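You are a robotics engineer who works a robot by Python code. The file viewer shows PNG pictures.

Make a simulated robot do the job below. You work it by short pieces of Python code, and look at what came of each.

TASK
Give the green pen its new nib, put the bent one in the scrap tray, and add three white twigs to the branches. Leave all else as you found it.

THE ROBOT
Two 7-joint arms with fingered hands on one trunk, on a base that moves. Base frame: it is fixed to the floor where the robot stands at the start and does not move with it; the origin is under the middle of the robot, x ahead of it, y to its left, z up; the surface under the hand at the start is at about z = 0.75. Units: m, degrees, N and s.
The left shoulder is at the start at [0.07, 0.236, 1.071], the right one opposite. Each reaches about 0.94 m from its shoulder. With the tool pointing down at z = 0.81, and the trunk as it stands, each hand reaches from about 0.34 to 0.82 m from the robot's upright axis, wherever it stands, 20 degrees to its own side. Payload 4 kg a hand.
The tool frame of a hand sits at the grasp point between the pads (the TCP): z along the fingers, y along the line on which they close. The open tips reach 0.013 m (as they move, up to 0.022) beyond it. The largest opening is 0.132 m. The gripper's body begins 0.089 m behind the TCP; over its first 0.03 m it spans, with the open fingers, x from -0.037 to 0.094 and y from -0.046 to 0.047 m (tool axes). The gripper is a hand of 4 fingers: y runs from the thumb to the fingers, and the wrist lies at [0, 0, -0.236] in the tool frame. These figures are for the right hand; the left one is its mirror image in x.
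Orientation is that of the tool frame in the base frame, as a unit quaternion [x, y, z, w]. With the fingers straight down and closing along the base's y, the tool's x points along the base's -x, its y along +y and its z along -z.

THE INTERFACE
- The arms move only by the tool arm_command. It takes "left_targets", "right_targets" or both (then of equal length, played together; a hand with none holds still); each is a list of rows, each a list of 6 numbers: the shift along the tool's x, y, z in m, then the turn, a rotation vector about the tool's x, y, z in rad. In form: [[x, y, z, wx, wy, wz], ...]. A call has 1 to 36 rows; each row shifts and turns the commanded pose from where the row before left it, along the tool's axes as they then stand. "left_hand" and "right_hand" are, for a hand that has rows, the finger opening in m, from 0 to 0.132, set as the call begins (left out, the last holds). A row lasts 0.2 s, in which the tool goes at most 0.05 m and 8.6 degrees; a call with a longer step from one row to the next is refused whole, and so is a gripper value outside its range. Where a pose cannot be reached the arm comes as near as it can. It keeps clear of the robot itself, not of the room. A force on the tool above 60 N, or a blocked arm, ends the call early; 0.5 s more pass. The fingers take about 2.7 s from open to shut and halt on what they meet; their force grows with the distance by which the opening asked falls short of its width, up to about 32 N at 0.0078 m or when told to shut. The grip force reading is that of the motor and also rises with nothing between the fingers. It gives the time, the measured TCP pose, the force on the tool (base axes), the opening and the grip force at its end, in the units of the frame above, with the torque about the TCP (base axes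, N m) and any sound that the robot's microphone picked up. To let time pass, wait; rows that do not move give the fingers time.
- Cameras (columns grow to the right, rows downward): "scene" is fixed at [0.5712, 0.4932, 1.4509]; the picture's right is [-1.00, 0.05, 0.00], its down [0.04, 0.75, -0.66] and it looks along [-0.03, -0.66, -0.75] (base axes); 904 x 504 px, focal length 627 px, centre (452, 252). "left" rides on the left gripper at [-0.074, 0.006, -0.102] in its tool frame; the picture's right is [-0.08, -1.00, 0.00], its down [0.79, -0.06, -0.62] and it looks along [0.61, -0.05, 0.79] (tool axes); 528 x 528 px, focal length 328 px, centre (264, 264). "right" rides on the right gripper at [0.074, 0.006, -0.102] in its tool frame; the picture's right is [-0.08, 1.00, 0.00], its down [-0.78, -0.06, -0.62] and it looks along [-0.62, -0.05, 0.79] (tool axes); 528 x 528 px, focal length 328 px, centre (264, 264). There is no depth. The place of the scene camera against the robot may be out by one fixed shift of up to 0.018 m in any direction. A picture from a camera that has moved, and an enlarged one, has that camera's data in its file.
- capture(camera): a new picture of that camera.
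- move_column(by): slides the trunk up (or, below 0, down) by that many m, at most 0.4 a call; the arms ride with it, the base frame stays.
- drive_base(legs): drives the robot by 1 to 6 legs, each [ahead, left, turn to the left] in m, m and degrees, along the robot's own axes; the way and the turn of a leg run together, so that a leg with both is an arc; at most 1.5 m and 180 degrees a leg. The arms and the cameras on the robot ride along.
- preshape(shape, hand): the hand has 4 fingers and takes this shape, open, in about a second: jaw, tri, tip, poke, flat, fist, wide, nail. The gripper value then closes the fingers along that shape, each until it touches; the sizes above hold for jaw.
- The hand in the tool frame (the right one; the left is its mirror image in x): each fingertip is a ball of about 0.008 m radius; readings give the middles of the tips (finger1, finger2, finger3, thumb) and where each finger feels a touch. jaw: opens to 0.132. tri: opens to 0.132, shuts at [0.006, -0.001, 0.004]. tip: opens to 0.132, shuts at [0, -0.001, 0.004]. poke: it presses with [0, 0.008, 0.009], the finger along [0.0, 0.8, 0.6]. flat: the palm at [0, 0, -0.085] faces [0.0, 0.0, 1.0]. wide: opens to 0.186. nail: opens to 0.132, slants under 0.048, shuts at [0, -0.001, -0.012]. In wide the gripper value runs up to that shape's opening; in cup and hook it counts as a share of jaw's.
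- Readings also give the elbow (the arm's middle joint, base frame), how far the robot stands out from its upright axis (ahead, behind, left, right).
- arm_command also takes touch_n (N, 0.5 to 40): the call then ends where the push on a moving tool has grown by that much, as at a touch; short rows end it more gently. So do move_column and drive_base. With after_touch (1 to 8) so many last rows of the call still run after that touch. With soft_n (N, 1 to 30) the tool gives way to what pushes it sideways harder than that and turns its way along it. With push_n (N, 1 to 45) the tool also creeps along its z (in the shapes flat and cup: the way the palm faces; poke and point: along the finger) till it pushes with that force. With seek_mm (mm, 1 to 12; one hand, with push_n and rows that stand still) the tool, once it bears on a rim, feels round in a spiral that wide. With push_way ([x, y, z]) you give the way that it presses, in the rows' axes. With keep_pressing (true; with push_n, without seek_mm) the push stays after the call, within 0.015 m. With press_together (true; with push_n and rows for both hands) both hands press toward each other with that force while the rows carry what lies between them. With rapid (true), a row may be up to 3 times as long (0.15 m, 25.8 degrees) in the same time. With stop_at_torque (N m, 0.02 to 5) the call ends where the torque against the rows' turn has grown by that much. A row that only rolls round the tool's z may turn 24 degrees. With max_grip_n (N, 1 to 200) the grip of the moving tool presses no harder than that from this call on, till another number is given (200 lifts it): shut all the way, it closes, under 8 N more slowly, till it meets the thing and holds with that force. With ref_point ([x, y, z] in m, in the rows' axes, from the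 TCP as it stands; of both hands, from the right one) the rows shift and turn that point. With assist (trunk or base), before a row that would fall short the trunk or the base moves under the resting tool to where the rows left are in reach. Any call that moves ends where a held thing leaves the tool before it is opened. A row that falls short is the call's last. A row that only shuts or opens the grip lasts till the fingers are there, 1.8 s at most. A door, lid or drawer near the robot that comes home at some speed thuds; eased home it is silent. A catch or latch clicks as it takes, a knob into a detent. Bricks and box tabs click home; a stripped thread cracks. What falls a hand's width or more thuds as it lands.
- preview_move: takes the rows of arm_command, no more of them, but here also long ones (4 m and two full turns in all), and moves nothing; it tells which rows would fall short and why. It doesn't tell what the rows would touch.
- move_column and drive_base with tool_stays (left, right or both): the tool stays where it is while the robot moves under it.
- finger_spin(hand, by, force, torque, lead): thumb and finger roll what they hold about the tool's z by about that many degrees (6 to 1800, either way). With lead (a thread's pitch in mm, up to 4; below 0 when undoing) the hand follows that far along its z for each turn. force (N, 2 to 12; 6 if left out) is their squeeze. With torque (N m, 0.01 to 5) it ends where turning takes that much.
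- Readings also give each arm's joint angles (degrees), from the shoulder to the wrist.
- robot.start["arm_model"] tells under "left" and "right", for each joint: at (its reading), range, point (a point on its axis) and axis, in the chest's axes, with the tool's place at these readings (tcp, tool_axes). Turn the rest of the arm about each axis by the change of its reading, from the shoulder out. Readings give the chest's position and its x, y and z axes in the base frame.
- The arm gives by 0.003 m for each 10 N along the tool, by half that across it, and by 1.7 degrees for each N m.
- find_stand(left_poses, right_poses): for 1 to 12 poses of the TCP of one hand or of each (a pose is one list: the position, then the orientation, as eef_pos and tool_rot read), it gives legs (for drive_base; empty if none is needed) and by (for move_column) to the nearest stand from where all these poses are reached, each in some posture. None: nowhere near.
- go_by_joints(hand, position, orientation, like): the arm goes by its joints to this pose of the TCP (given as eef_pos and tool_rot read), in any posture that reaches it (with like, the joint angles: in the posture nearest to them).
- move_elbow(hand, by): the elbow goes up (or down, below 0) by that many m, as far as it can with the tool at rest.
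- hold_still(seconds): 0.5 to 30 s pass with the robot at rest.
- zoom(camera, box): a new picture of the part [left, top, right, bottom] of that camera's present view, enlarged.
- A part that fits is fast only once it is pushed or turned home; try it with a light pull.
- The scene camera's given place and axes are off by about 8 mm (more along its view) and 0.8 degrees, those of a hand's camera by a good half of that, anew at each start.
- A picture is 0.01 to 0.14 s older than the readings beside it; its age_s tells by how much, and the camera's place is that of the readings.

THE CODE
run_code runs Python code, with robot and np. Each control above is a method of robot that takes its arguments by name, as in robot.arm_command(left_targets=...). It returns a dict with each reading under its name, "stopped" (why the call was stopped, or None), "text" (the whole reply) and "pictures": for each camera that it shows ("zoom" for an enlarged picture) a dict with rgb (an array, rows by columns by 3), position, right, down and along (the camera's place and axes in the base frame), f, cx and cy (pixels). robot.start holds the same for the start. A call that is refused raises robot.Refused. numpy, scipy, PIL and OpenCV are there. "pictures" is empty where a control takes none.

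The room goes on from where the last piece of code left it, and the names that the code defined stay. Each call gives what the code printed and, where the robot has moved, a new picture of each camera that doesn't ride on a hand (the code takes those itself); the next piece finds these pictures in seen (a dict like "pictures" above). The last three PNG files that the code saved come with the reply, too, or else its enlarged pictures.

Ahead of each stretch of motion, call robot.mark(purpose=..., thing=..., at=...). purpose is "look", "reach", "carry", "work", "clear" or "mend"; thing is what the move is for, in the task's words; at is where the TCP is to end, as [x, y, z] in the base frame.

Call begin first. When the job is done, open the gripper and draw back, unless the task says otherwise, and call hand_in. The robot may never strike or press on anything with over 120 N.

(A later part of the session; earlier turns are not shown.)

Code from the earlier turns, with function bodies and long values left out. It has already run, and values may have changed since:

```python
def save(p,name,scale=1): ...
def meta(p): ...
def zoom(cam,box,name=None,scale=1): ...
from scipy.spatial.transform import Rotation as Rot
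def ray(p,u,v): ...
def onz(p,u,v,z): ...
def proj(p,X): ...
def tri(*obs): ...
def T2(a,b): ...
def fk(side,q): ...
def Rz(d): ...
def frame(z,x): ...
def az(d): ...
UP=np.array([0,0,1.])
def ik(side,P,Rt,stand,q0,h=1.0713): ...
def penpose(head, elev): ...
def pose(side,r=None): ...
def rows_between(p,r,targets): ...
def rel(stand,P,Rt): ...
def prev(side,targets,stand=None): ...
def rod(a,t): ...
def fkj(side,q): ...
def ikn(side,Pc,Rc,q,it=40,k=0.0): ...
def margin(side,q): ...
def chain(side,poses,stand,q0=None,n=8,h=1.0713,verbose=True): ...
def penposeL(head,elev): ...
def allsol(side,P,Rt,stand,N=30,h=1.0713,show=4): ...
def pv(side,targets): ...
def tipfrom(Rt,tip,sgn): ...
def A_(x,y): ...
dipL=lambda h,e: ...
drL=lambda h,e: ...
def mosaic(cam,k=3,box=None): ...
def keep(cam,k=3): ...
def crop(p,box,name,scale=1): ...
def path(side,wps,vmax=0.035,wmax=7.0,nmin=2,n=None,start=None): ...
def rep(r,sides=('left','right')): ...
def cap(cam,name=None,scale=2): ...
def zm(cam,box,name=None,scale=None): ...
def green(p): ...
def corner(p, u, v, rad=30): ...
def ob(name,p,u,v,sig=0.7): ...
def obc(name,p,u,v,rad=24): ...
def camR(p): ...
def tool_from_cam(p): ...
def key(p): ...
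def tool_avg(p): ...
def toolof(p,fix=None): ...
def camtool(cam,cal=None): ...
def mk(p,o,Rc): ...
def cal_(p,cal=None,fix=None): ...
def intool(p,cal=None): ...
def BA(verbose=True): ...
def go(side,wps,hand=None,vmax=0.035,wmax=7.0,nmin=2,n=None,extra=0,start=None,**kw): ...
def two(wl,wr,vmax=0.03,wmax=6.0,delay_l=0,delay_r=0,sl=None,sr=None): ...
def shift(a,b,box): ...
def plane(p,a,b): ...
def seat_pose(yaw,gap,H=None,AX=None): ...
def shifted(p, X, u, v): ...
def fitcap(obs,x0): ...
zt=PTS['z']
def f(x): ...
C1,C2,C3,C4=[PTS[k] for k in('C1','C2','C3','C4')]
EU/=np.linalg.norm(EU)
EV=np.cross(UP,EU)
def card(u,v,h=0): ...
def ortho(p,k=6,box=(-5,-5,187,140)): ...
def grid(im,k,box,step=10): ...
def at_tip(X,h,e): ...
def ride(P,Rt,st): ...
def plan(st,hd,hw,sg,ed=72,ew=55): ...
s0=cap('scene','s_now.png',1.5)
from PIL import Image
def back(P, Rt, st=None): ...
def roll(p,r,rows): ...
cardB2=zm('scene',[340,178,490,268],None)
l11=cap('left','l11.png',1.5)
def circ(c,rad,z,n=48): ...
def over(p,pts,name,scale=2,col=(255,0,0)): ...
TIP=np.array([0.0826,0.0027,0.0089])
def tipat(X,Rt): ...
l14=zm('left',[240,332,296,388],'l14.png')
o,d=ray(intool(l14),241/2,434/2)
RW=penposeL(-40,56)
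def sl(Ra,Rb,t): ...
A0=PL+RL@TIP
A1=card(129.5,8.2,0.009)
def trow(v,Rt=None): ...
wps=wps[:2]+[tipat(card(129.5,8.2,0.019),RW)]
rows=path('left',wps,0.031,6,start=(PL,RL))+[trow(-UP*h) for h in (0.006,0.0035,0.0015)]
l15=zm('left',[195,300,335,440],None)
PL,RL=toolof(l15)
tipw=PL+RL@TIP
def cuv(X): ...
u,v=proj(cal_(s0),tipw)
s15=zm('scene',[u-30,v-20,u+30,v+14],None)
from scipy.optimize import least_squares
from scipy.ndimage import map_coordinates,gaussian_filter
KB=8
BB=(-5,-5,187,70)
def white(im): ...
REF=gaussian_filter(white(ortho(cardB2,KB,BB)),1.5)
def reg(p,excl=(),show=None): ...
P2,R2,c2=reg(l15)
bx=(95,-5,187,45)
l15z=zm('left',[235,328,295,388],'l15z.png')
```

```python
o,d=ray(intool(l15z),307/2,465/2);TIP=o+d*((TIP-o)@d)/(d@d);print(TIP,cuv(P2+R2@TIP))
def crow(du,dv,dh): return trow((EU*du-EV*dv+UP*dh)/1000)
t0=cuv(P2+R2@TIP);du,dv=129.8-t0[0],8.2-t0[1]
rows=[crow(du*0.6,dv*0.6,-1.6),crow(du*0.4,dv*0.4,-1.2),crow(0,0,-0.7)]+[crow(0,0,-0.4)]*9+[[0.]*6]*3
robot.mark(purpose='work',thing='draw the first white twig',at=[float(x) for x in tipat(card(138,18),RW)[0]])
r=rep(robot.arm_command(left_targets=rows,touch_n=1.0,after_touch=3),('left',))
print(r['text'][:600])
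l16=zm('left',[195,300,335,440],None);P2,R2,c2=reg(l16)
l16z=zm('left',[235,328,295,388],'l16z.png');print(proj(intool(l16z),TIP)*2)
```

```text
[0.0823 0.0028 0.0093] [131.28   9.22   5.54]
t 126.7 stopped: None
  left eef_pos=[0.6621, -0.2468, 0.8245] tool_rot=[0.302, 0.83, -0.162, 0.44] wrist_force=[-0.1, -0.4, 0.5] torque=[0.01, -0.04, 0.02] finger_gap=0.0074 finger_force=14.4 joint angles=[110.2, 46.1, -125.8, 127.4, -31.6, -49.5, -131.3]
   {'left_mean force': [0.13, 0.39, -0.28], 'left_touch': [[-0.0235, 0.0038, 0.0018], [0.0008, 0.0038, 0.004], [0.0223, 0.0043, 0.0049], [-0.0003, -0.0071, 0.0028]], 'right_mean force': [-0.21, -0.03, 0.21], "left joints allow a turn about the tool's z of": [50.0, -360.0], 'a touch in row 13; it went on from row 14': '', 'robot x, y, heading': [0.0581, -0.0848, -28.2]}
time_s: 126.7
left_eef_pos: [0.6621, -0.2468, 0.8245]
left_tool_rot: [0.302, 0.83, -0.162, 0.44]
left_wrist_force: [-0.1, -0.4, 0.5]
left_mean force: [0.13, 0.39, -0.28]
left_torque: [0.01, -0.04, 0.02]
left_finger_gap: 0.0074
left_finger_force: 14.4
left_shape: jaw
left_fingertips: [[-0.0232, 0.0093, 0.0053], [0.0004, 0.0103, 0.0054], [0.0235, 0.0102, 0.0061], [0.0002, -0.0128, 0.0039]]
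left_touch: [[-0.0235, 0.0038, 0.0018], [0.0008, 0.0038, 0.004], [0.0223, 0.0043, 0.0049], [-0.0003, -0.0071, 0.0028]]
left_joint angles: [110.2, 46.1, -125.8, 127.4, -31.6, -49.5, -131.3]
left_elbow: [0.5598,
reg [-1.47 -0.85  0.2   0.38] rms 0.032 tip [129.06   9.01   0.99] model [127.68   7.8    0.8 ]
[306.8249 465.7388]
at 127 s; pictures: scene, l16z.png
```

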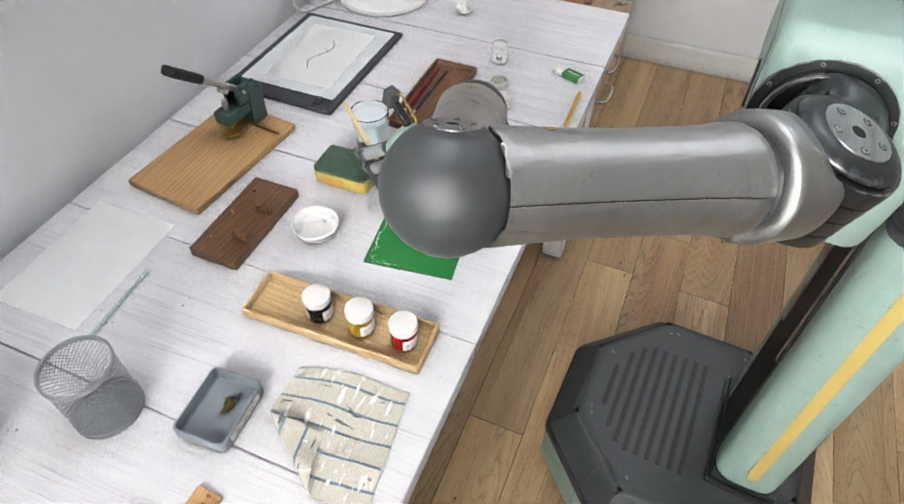

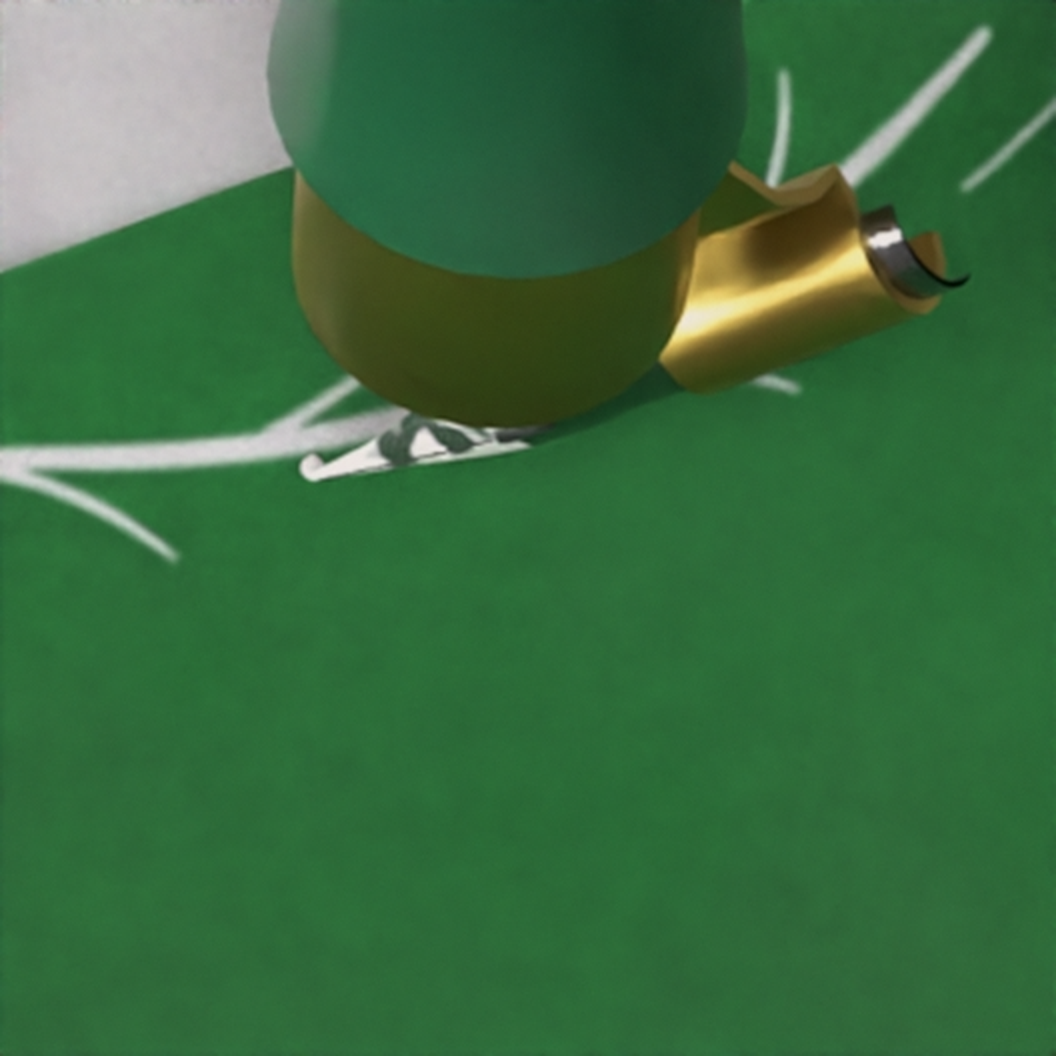

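```python
o,d=ray(intool(l16z),314/2,480/2);TIP=o+d*((TIP-o)@d)/(d@d);t0=cuv(P2+R2@TIP);print(TIP,t0)
def stroke(a0,a1,L,n=8):
    w=np.ones(n);w[0]=0.6;w*=L/w.sum();an=np.radians(np.linspace(a0,a1,n))
    return [crow(l*np.cos(a),l*np.sin(a),0) for l,a in zip(w,an)],np.radians(a1)
du,dv=127.6-t0[0],7.7-t0[1];dh=-1.4-t0[2]
st,ae=stroke(38,56,13.5)
rows=[crow(du,dv,0.25*dh),crow(0,0,0.5*dh),crow(0,0,0.25*dh)]+st+[crow(0.5*np.cos(ae),0.5*np.sin(ae),1.6),crow(0,0,3),crow(0,0,2)]
r=rep(robot.arm_command(left_targets=rows),('left',))
l17=zm('left',[195,290,335,430],'l17.png');P2,R2,c2=reg(l17,excl=[(127,9,142,22)])
l17z=zm('left',[220,315,290,385],'l17z.png');print(proj(intool(l17z),TIP)*2)
Image.fromarray(grid(ortho(c2,12,bx),12,bx)).save('o17.png')
```

```text
[0.0826 0.0025 0.0089] [129.11   9.52   0.98]
t 129.9 stopped: None
  left eef_pos=[0.6515, -0.253, 0.8301] tool_rot=[0.302, 0.829, -0.163, 0.441] wrist_force=[0.2, 0.0, 0.2] torque=[0.03, 0.0, 0.01] finger_gap=0.0076 finger_force=14.2 joint angles=[106.9, 46.0, -120.7, 128.2, -36.6, -51.2, -129.1]
   {'left_touch': [[-0.0237, 0.0044, 0.003], [0.0, 0.0033, 0.0035], [0.0228, 0.0041, 0.0047], [-0.0006, -0.0069, 0.0023]], "left joints allow a turn about the tool's z of": [50.0, -320.0], 'robot x, y, heading': [0.058, -0.0848, -28.2]}
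reg [ 0.17  0.1  -1.11  0.39] rms 0.052 tip [136.79  17.39   4.72] model [136.8   17.46   5.83]
[495.3045 608.146 ]
at 130 s; pictures: scene, l17.png, l17z.png, o17.png
```

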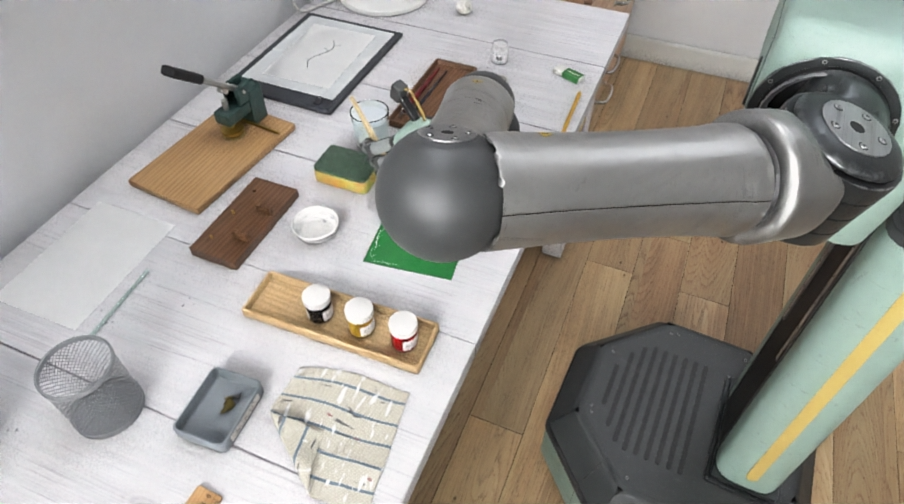

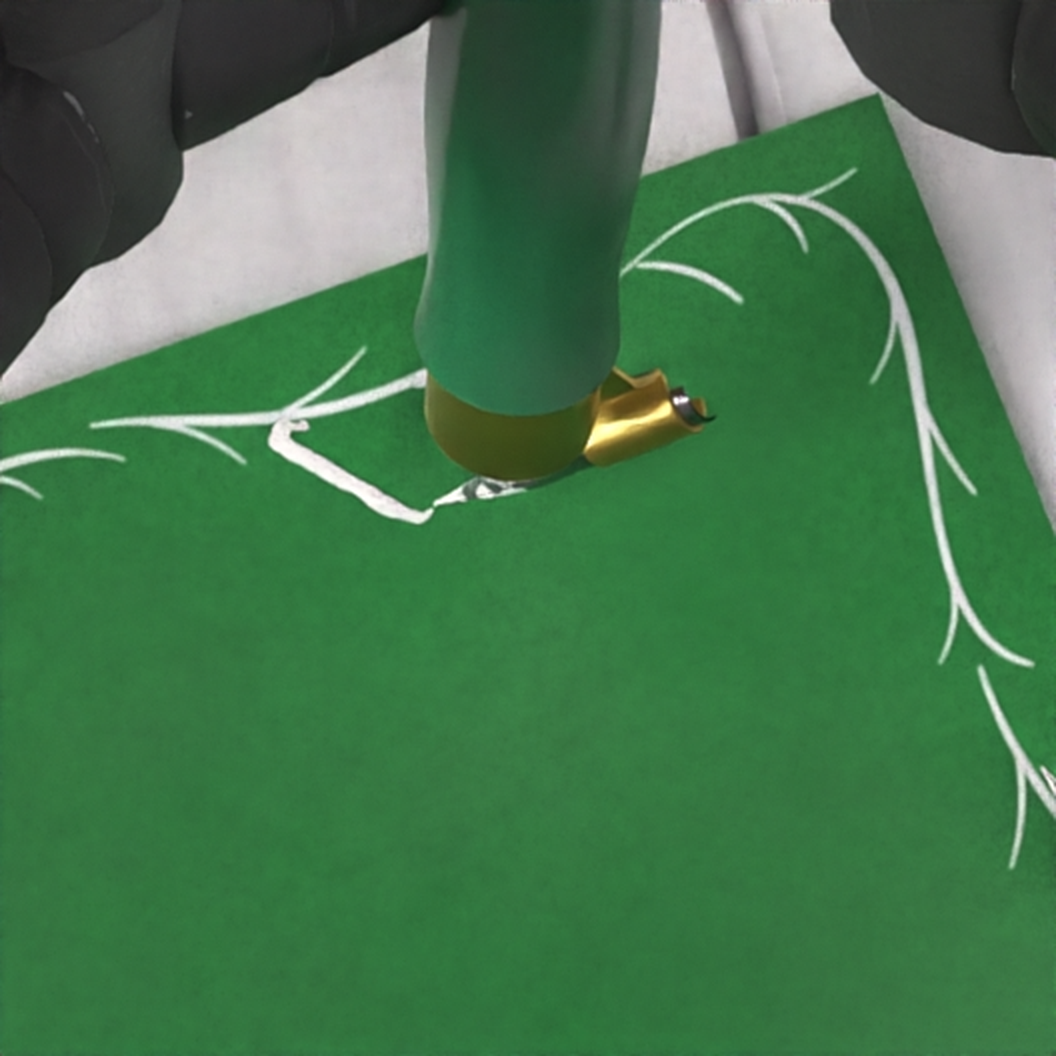

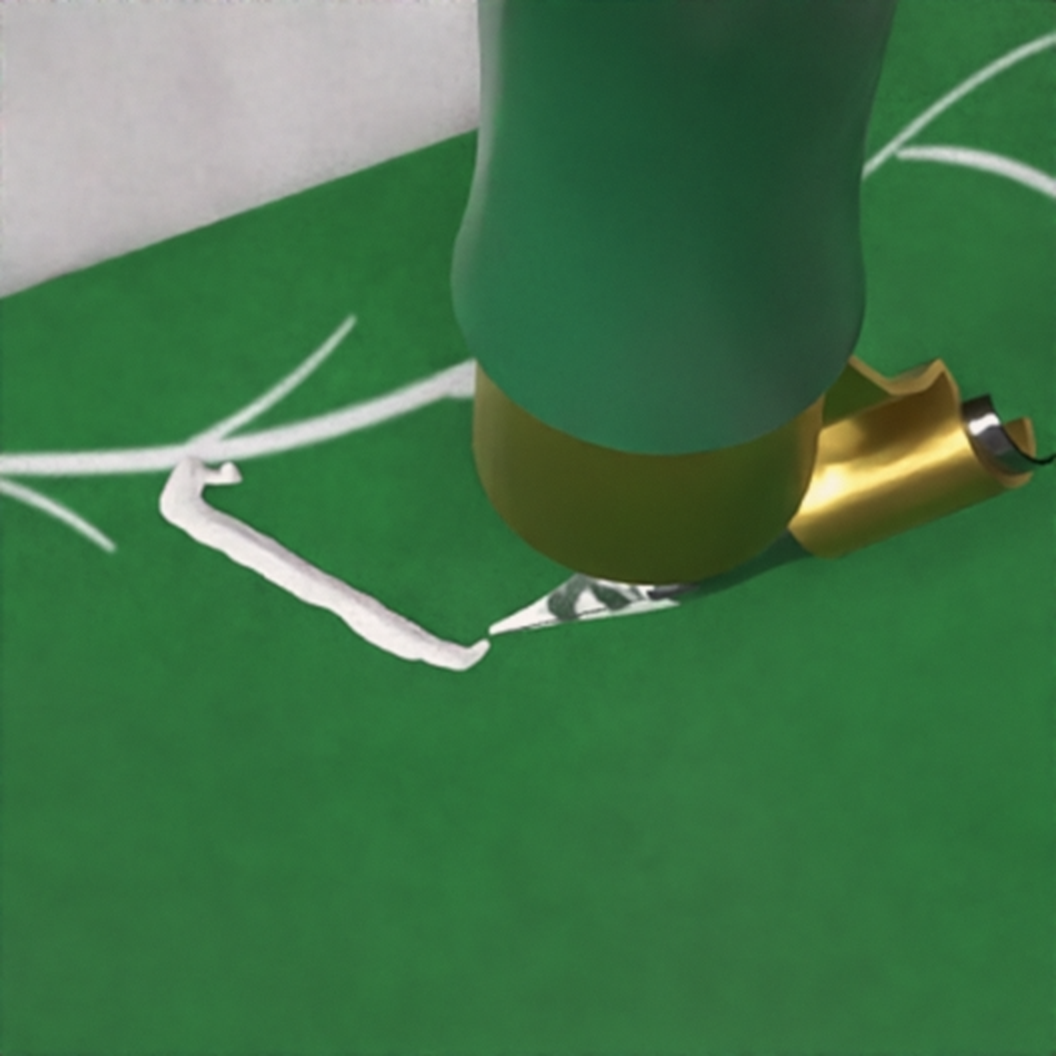

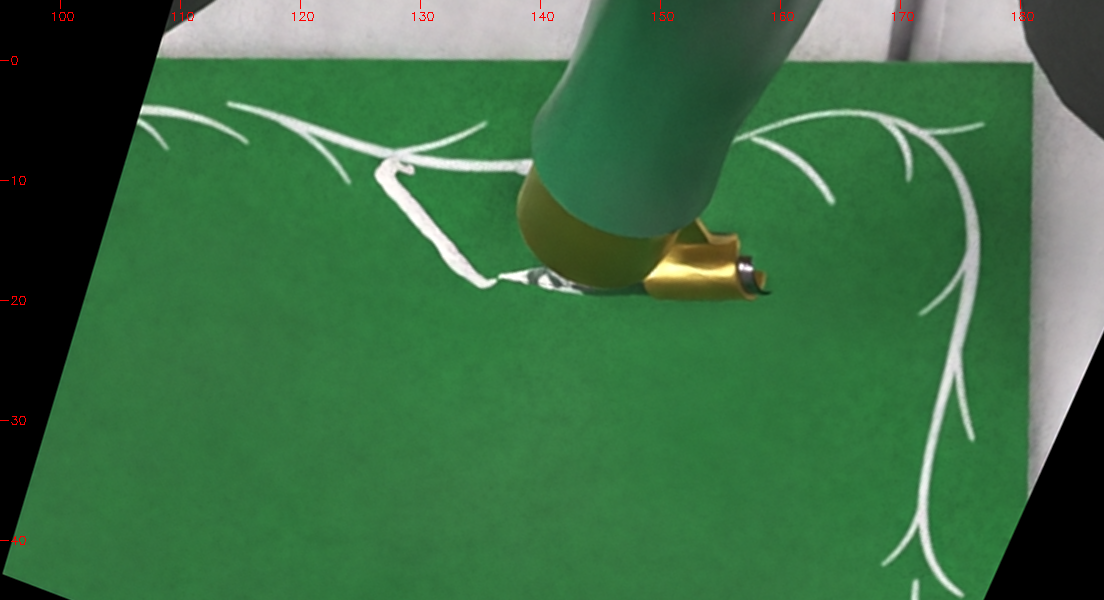

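```python
o,d=ray(intool(l16z),314/2,480/2);d=d/np.linalg.norm(d);Tt=TIP+d*0.0012;RAD=np.linalg.norm(Tt);print(Tt,RAD)
def tipfrom(p,u,v):
    o,d=ray(intool(p),u/2,v/2);d=d/np.linalg.norm(d);b=o@d;t=-b+np.sqrt(b*b-(o@o-RAD**2));return o+t*d
TIP=tipfrom(l17z,490,633);t0=cuv(P2+R2@TIP);print(TIP,t0)
def hop(t0,t1,arc=4.0,n=7):
    s=(1-np.cos(np.pi*np.arange(n+1)/n))/2;Q=np.array(t0)[None]+(np.array(t1)-np.array(t0))[None]*s[:,None];Q[:,2]+=arc*np.sin(np.pi*s)
    return [crow(*q) for q in np.diff(Q,axis=0)]
robot.mark(purpose='work',thing='draw the second white twig',at=[float(x) for x in tipat(card(96,16.5),RW)[0]])
r=rep(robot.arm_command(left_targets=hop(t0,(86.5,6.3,3.5))),('left',))
l18=zm('left',[195,290,335,430],'l18.png');EX=[(125,8.8,139,21)];P2,R2,c2=reg(l18,excl=EX)
l18z=zm('left',[235,328,295,388],'l18z.png');print(proj(intool(l18z),TIP)*2)
```

```text
[0.0836 0.0025 0.0096] 0.08414483547950746
[0.0837 0.0027 0.0086] [136.32  18.16   4.03]
t 131.8 stopped: None
  left eef_pos=[0.6774, -0.2068, 0.8287] tool_rot=[0.302, 0.83, -0.163, 0.44] wrist_force=[-0.1, 1.4, 0.1] torque=[-0.01, -0.02, 0.0] finger_gap=0.0076 finger_force=13.8 joint angles=[107.3, 57.5, -123.5, 129.1, -26.9, -46.8, -144.3]
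   {'left_touch': [[-0.023, 0.0039, 0.0035], [0.0004, 0.004, 0.0032], [0.0229, 0.0037, 0.0052], [0.0, -0.0077, 0.0024]], "left joints allow a turn about the tool's z of": [30.0, -330.0], 'robot x, y, heading': [0.0581, -0.0848, -28.2]}
reg [-0.44 -0.44 -0.95  1.07] rms 0.026 tip [84.73  6.8   2.57] model [83.79  6.32  3.53]
[307.4508 510.4703]
at 132 s; pictures: scene, l18.png, l18z.png
```

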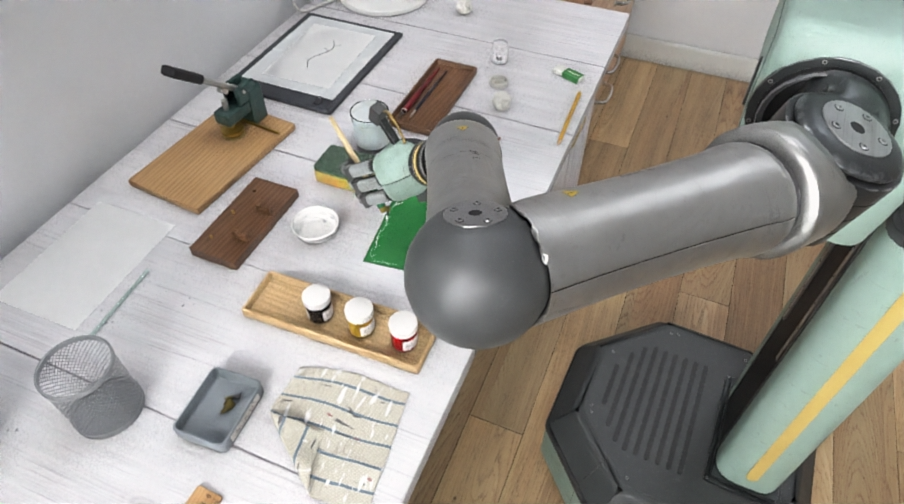

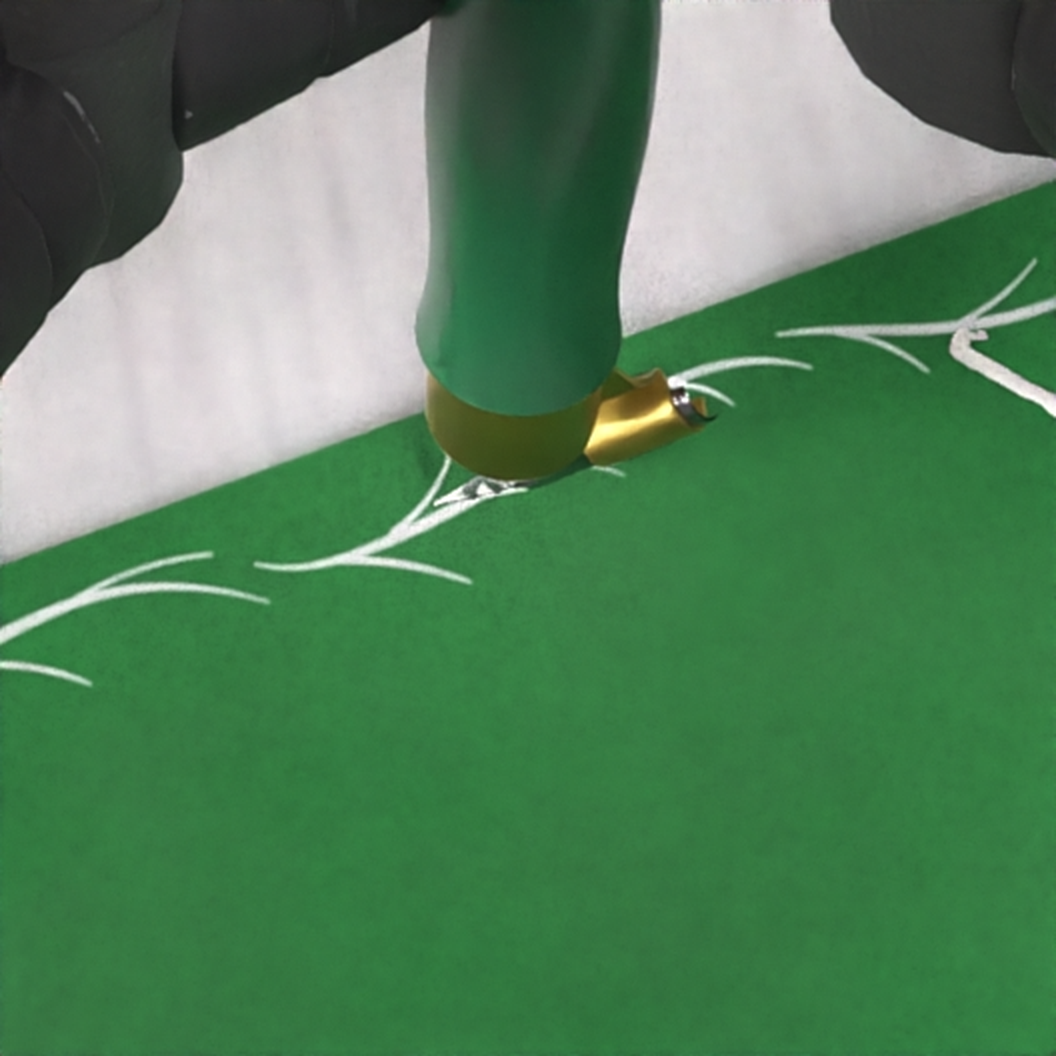

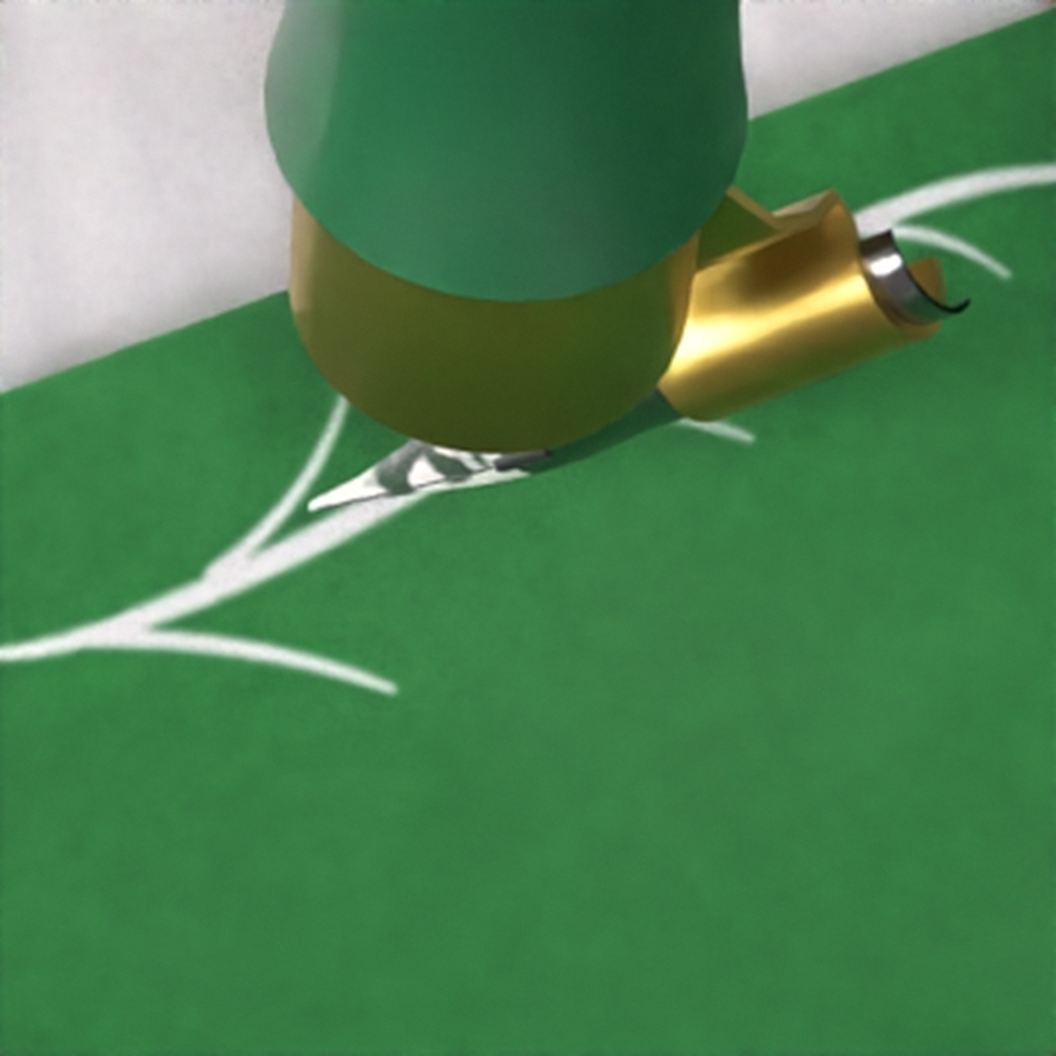

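```python
tw=P2+R2@TIP;u,v=proj(cal_(s0),tw);s18=zm('scene',[u-27,v-18,u+27,v+12],None)
over(s18,[tw,tw*[1,1,0]+UP*zt],'s18.png',1.5);print(proj(cal_(s18),tw)*1.5,proj(cal_(s18),tw*[1,1,0]+UP*zt)*1.5)
```

```text
[676.9519 450.4939] [679.9739 478.5582]
at 132 s; pictures: s18.png
```

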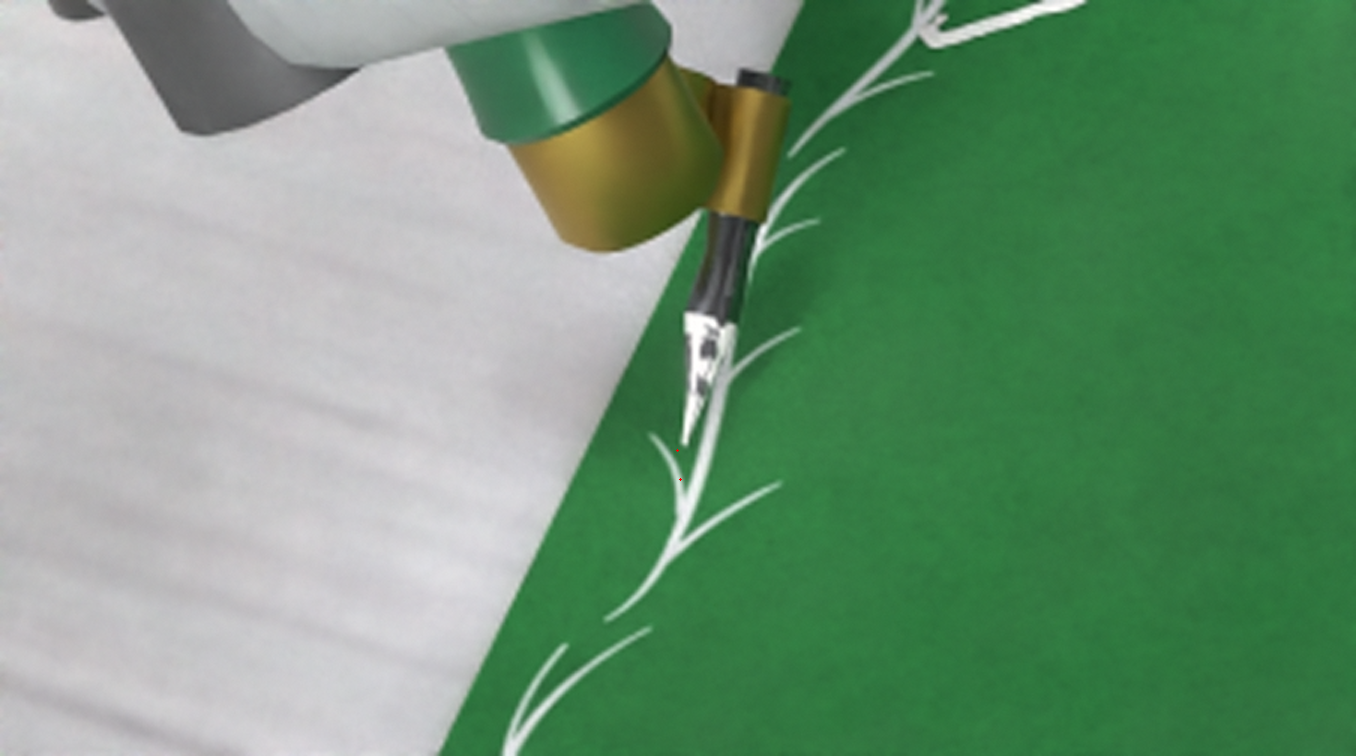

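```python
def twig(t0,start,press=1.3,L=13.0,a0=34,a1=56):
    du,dv=start[0]-t0[0],start[1]-t0[1];h=t0[2]
    rows=[crow(du*0.7,dv*0.8,-(h-1.0)),crow(du*0.3,dv*0.2,-1.0),crow(0.6,0.0,-0.6*press)]
    n=8;w=np.ones(n);w[0]=0.7;w*=L/w.sum();an=np.radians(np.linspace(a0,a1,n));hz=[-0.4*press]+[0]*(n-2)+[0.25*press]
    rows+=[crow(l*np.cos(a),l*np.sin(a),z) for l,a,z in zip(w,an,hz)]
    return rows+[crow(0.5*np.cos(an[-1]),0.5*np.sin(an[-1])+0.3,1.5),crow(0,0,2.8),crow(0,0,2)]
t0=cuv(P2+R2@TIP)+[0,0.2,0.1]
r=rep(robot.arm_command(left_targets=twig(t0,(86.6,7.0))),('left',))
l19=zm('left',[195,290,335,430],None);EX+=[(85,8,100,21)];P2,R2,c2=reg(l19,excl=EX)
l19z=zm('left',[220,315,290,385],'l19z.png');print(proj(intool(l19z),TIP)*2)
bx=(55,-5,147,35);Image.fromarray(grid(ortho(c2,12,bx),12,bx)).save('o19.png')
```

```text
t 134.8 stopped: None
  left eef_pos=[0.6645, -0.2149, 0.8304] tool_rot=[0.302, 0.83, -0.163, 0.44] wrist_force=[-0.1, 0.0, -0.8] torque=[0.02, -0.03, 0.01] finger_gap=0.0071 finger_force=14.3 joint angles=[107.1, 55.1, -122.2, 130.3, -30.4, -48.8, -139.7]
   {'left_touch': [[-0.0234, 0.0041, 0.0022], [0.0008, 0.0041, 0.0025], [0.0232, 0.0041, 0.0046], [0.0, -0.0069, 0.0032]], "left joints allow a turn about the tool's z of": [40.0, -320.0], 'robot x, y, heading': [0.058, -0.0848, -28.2]}
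reg [ 0.58  0.02 -0.82  1.28] rms 0.019 tip [97.19 15.92  5.41] model [96.92 16.24  6.22]
[489.8435 633.6317]
at 135 s; pictures: scene, l19z.png, o19.png
```

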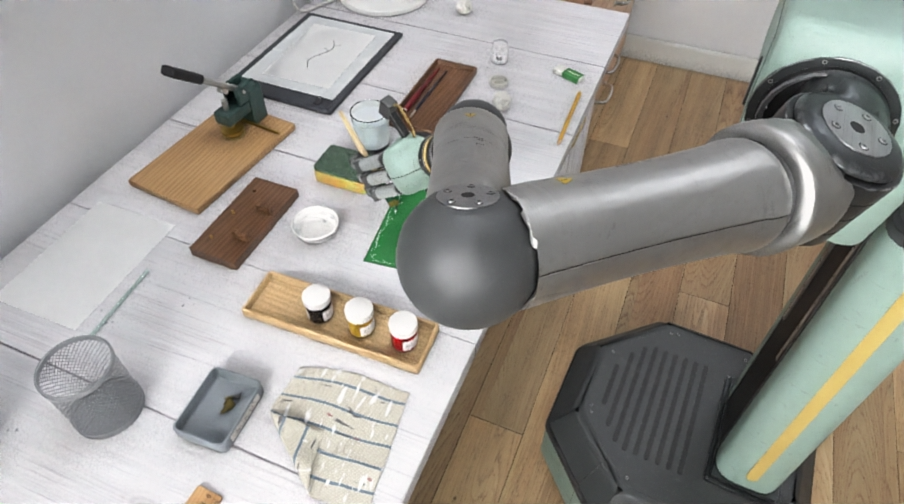

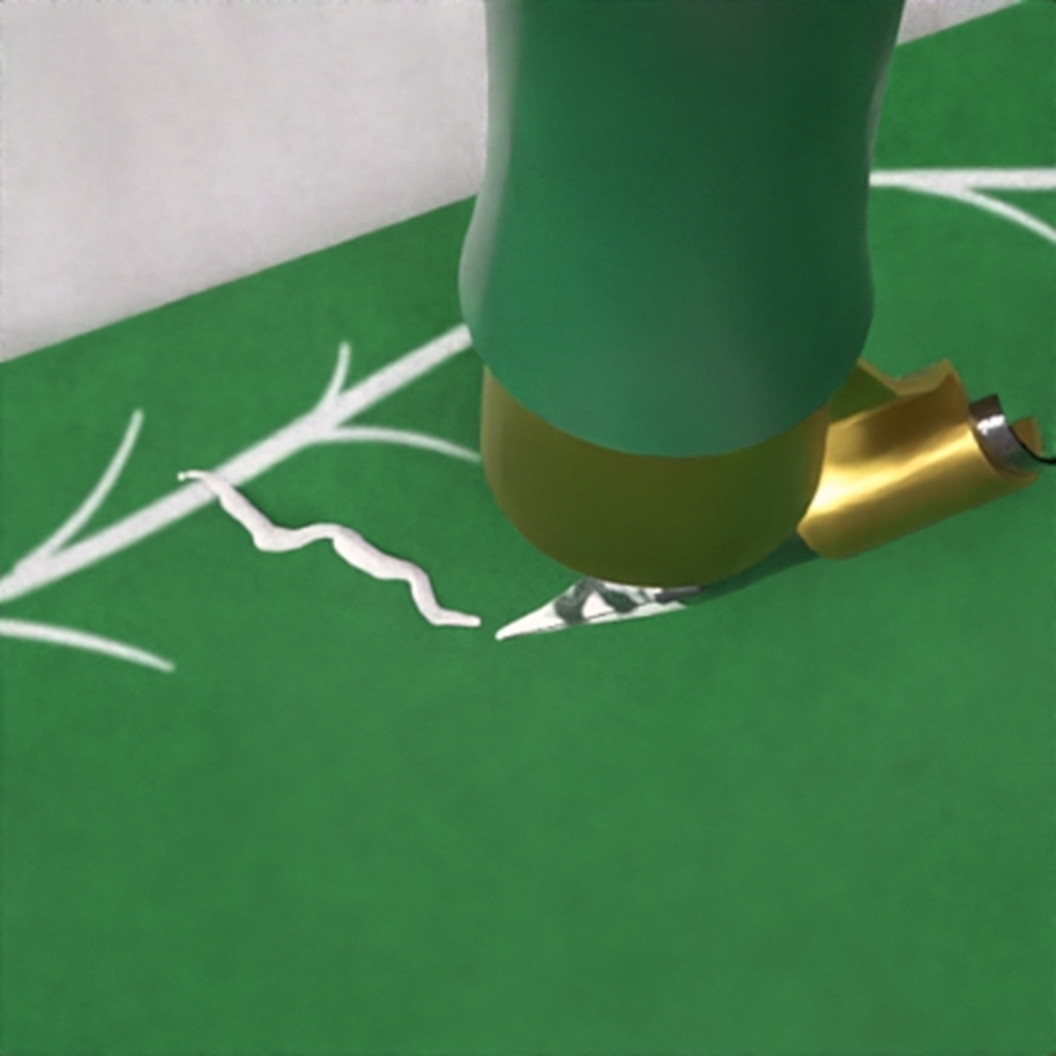

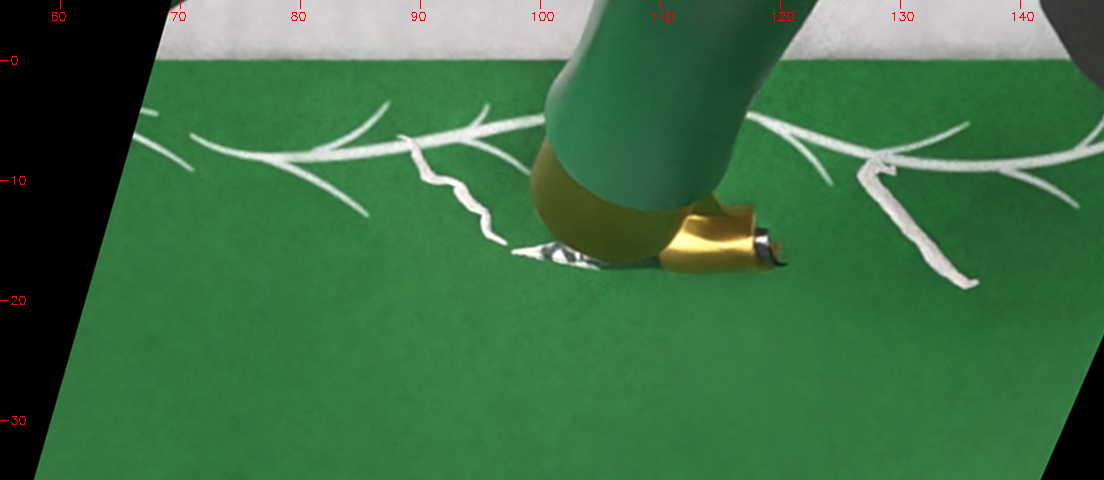

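```python
TIP=tipfrom(l19z,497,638);t0=cuv(P2+R2@TIP);print(TIP,t0)
robot.mark(purpose='work',thing='draw the third white twig',at=[float(x) for x in tipat(card(49,17),RW)[0]])
r=rep(robot.arm_command(left_targets=hop(t0+[0.5,0,0],(38.0,7.6,3.5),n=8)),('left',))
l20=zm('left',[195,290,335,430],'l20.png');P2,R2,c2=reg(l20,excl=EX)
tw=P2+R2@TIP;u,v=proj(cal_(s0),tw);s20=zm('scene',[u-27,v-18,u+27,v+12],None)
over(s20,[tw,tw*[1,1,0]+UP*zt],'s20.png',1.5);print(proj(cal_(s20),tw)*1.5,proj(cal_(s20),tw*[1,1,0]+UP*zt)*1.5)
```

```text
[0.0837 0.0024 0.0084] [97.37 16.17  5.49]
t 136.8 stopped: None
  left eef_pos=[0.6898, -0.1614, 0.8281] tool_rot=[0.302, 0.83, -0.163, 0.44] wrist_force=[0.1, 0.4, -0.1] torque=[0.01, -0.03, -0.01] finger_gap=0.0071 finger_force=13.9 joint angles=[109.2, 67.7, -125.5, 130.9, -23.3, -42.0, -153.7]
   {'left_touch': [[-0.0225, 0.0043, 0.0028], [-0.0009, 0.0034, 0.0028], [0.0229, 0.0035, 0.0044], [0.0001, -0.0069, 0.0032]], "left joints allow a turn about the tool's z of": [20.0, -330.0], 'robot x, y, heading': [0.0581, -0.0848, -28.2]}
reg [0.41 0.43 0.76 1.19] rms 0.049 tip [37.39  8.32  4.76] model [37.48  8.38  4.01]
[677.84   449.6666] [684.4719 501.393 ]
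at 137 s; pictures: scene, l20.png, s20.png
```

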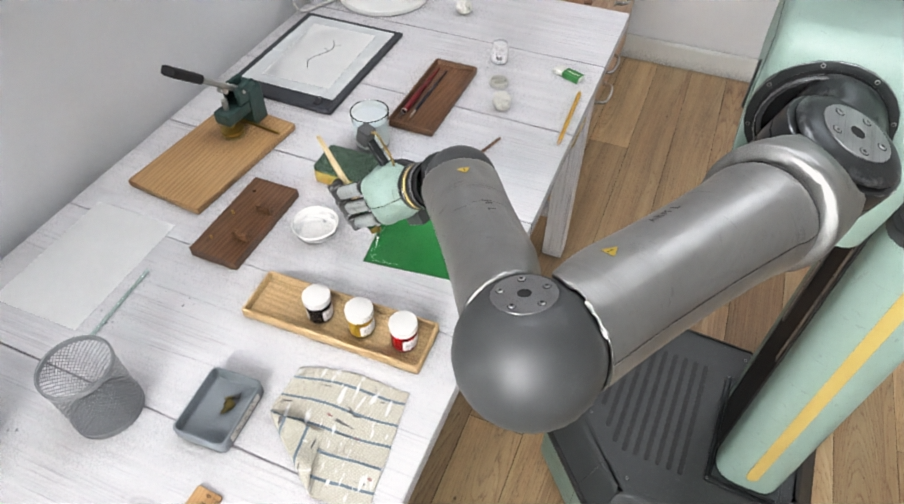

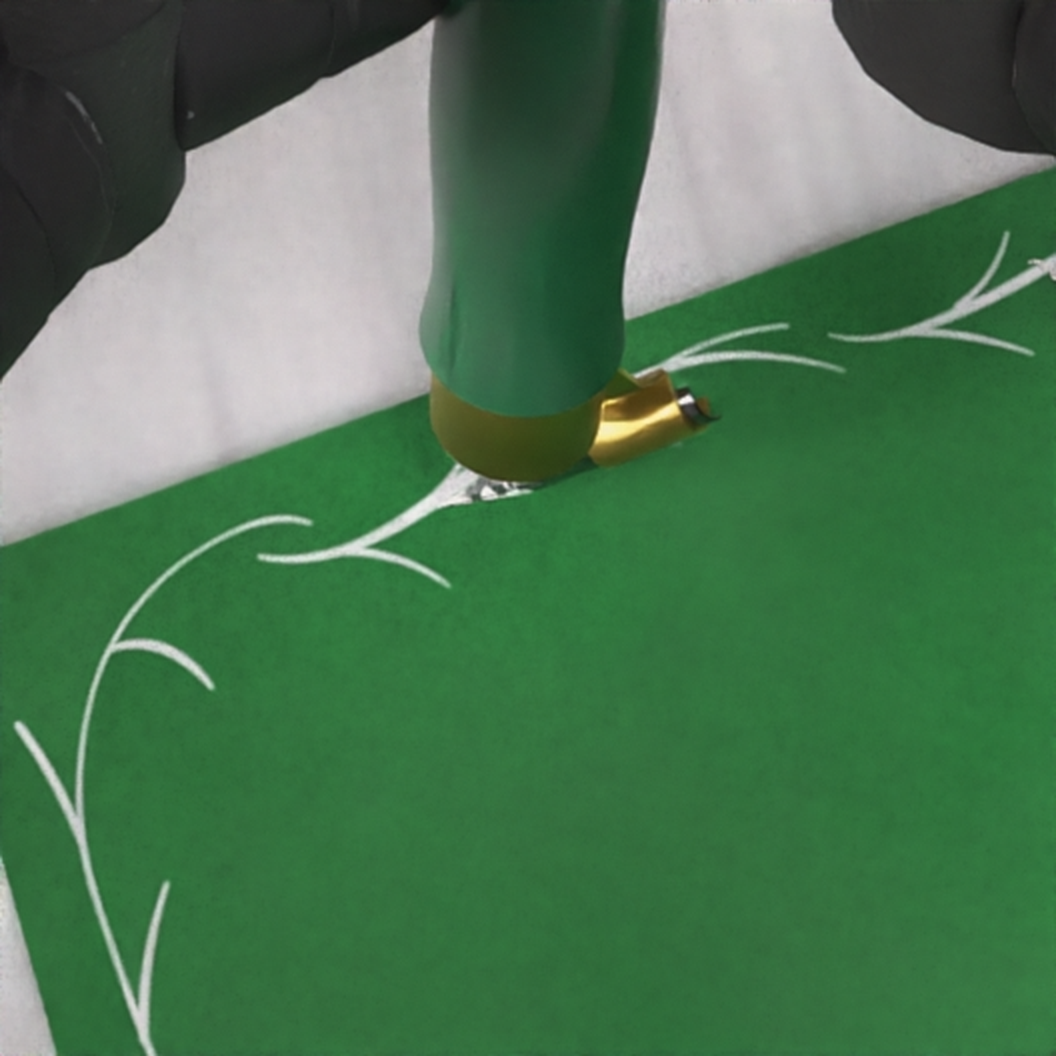

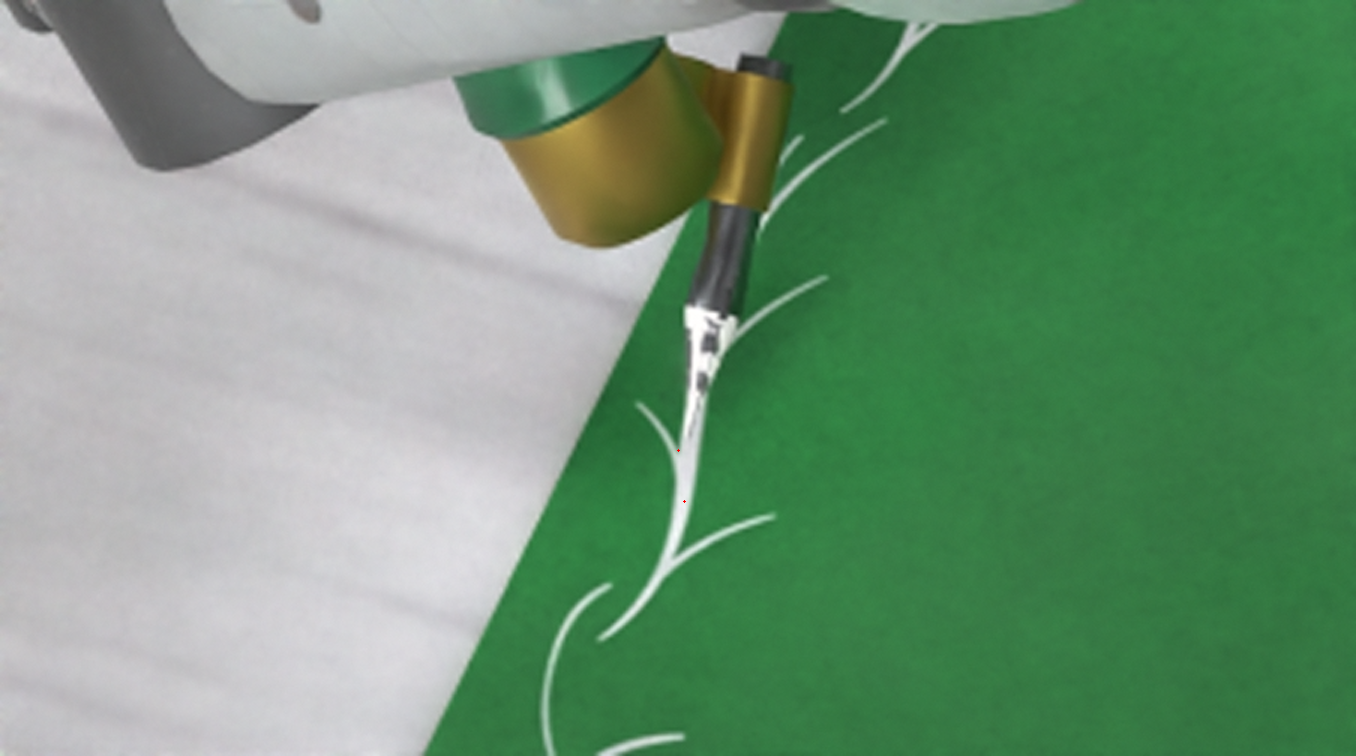

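```python
r=rep(robot.arm_command(left_targets=twig((38.1,8.1,4.4),(38.8,7.5),press=1.35)),('left',))
l21=zm('left',[195,290,335,430],None);EX+=[(38,8.5,53,21)];P2,R2,c2=reg(l21,excl=EX)
l21z=zm('left',[220,315,290,385],'l21z.png');print(proj(intool(l21z),TIP)*2)
bx=(10,-5,102,35);Image.fromarray(grid(ortho(c2,12,bx),12,bx)).save('o21.png')
```

```text
t 139.9 stopped: None
  left eef_pos=[0.6783, -0.1677, 0.8298] tool_rot=[0.302, 0.83, -0.162, 0.44] wrist_force=[0.7, 0.4, -0.2] torque=[-0.01, -0.04, -0.03] finger_gap=0.0075 finger_force=14.0 joint angles=[108.7, 66.3, -124.8, 132.4, -24.6, -44.2, -151.4]
   {'left_touch': [[-0.0237, 0.0027, 0.0029], [0.0004, 0.0039, 0.003], [0.0231, 0.0036, 0.0036], [0.0008, -0.0066, 0.0019]], "left joints allow a turn about the tool's z of": [20.0, -330.0], 'robot x, y, heading': [0.058, -0.0848, -28.2]}
reg [0.42 0.25 0.02 0.67] rms 0.028 tip [46.86 16.98  4.85] model [46.98 17.19  4.83]
[496.8422 638.6303]
at 140 s; pictures: scene, l21z.png, o21.png
```

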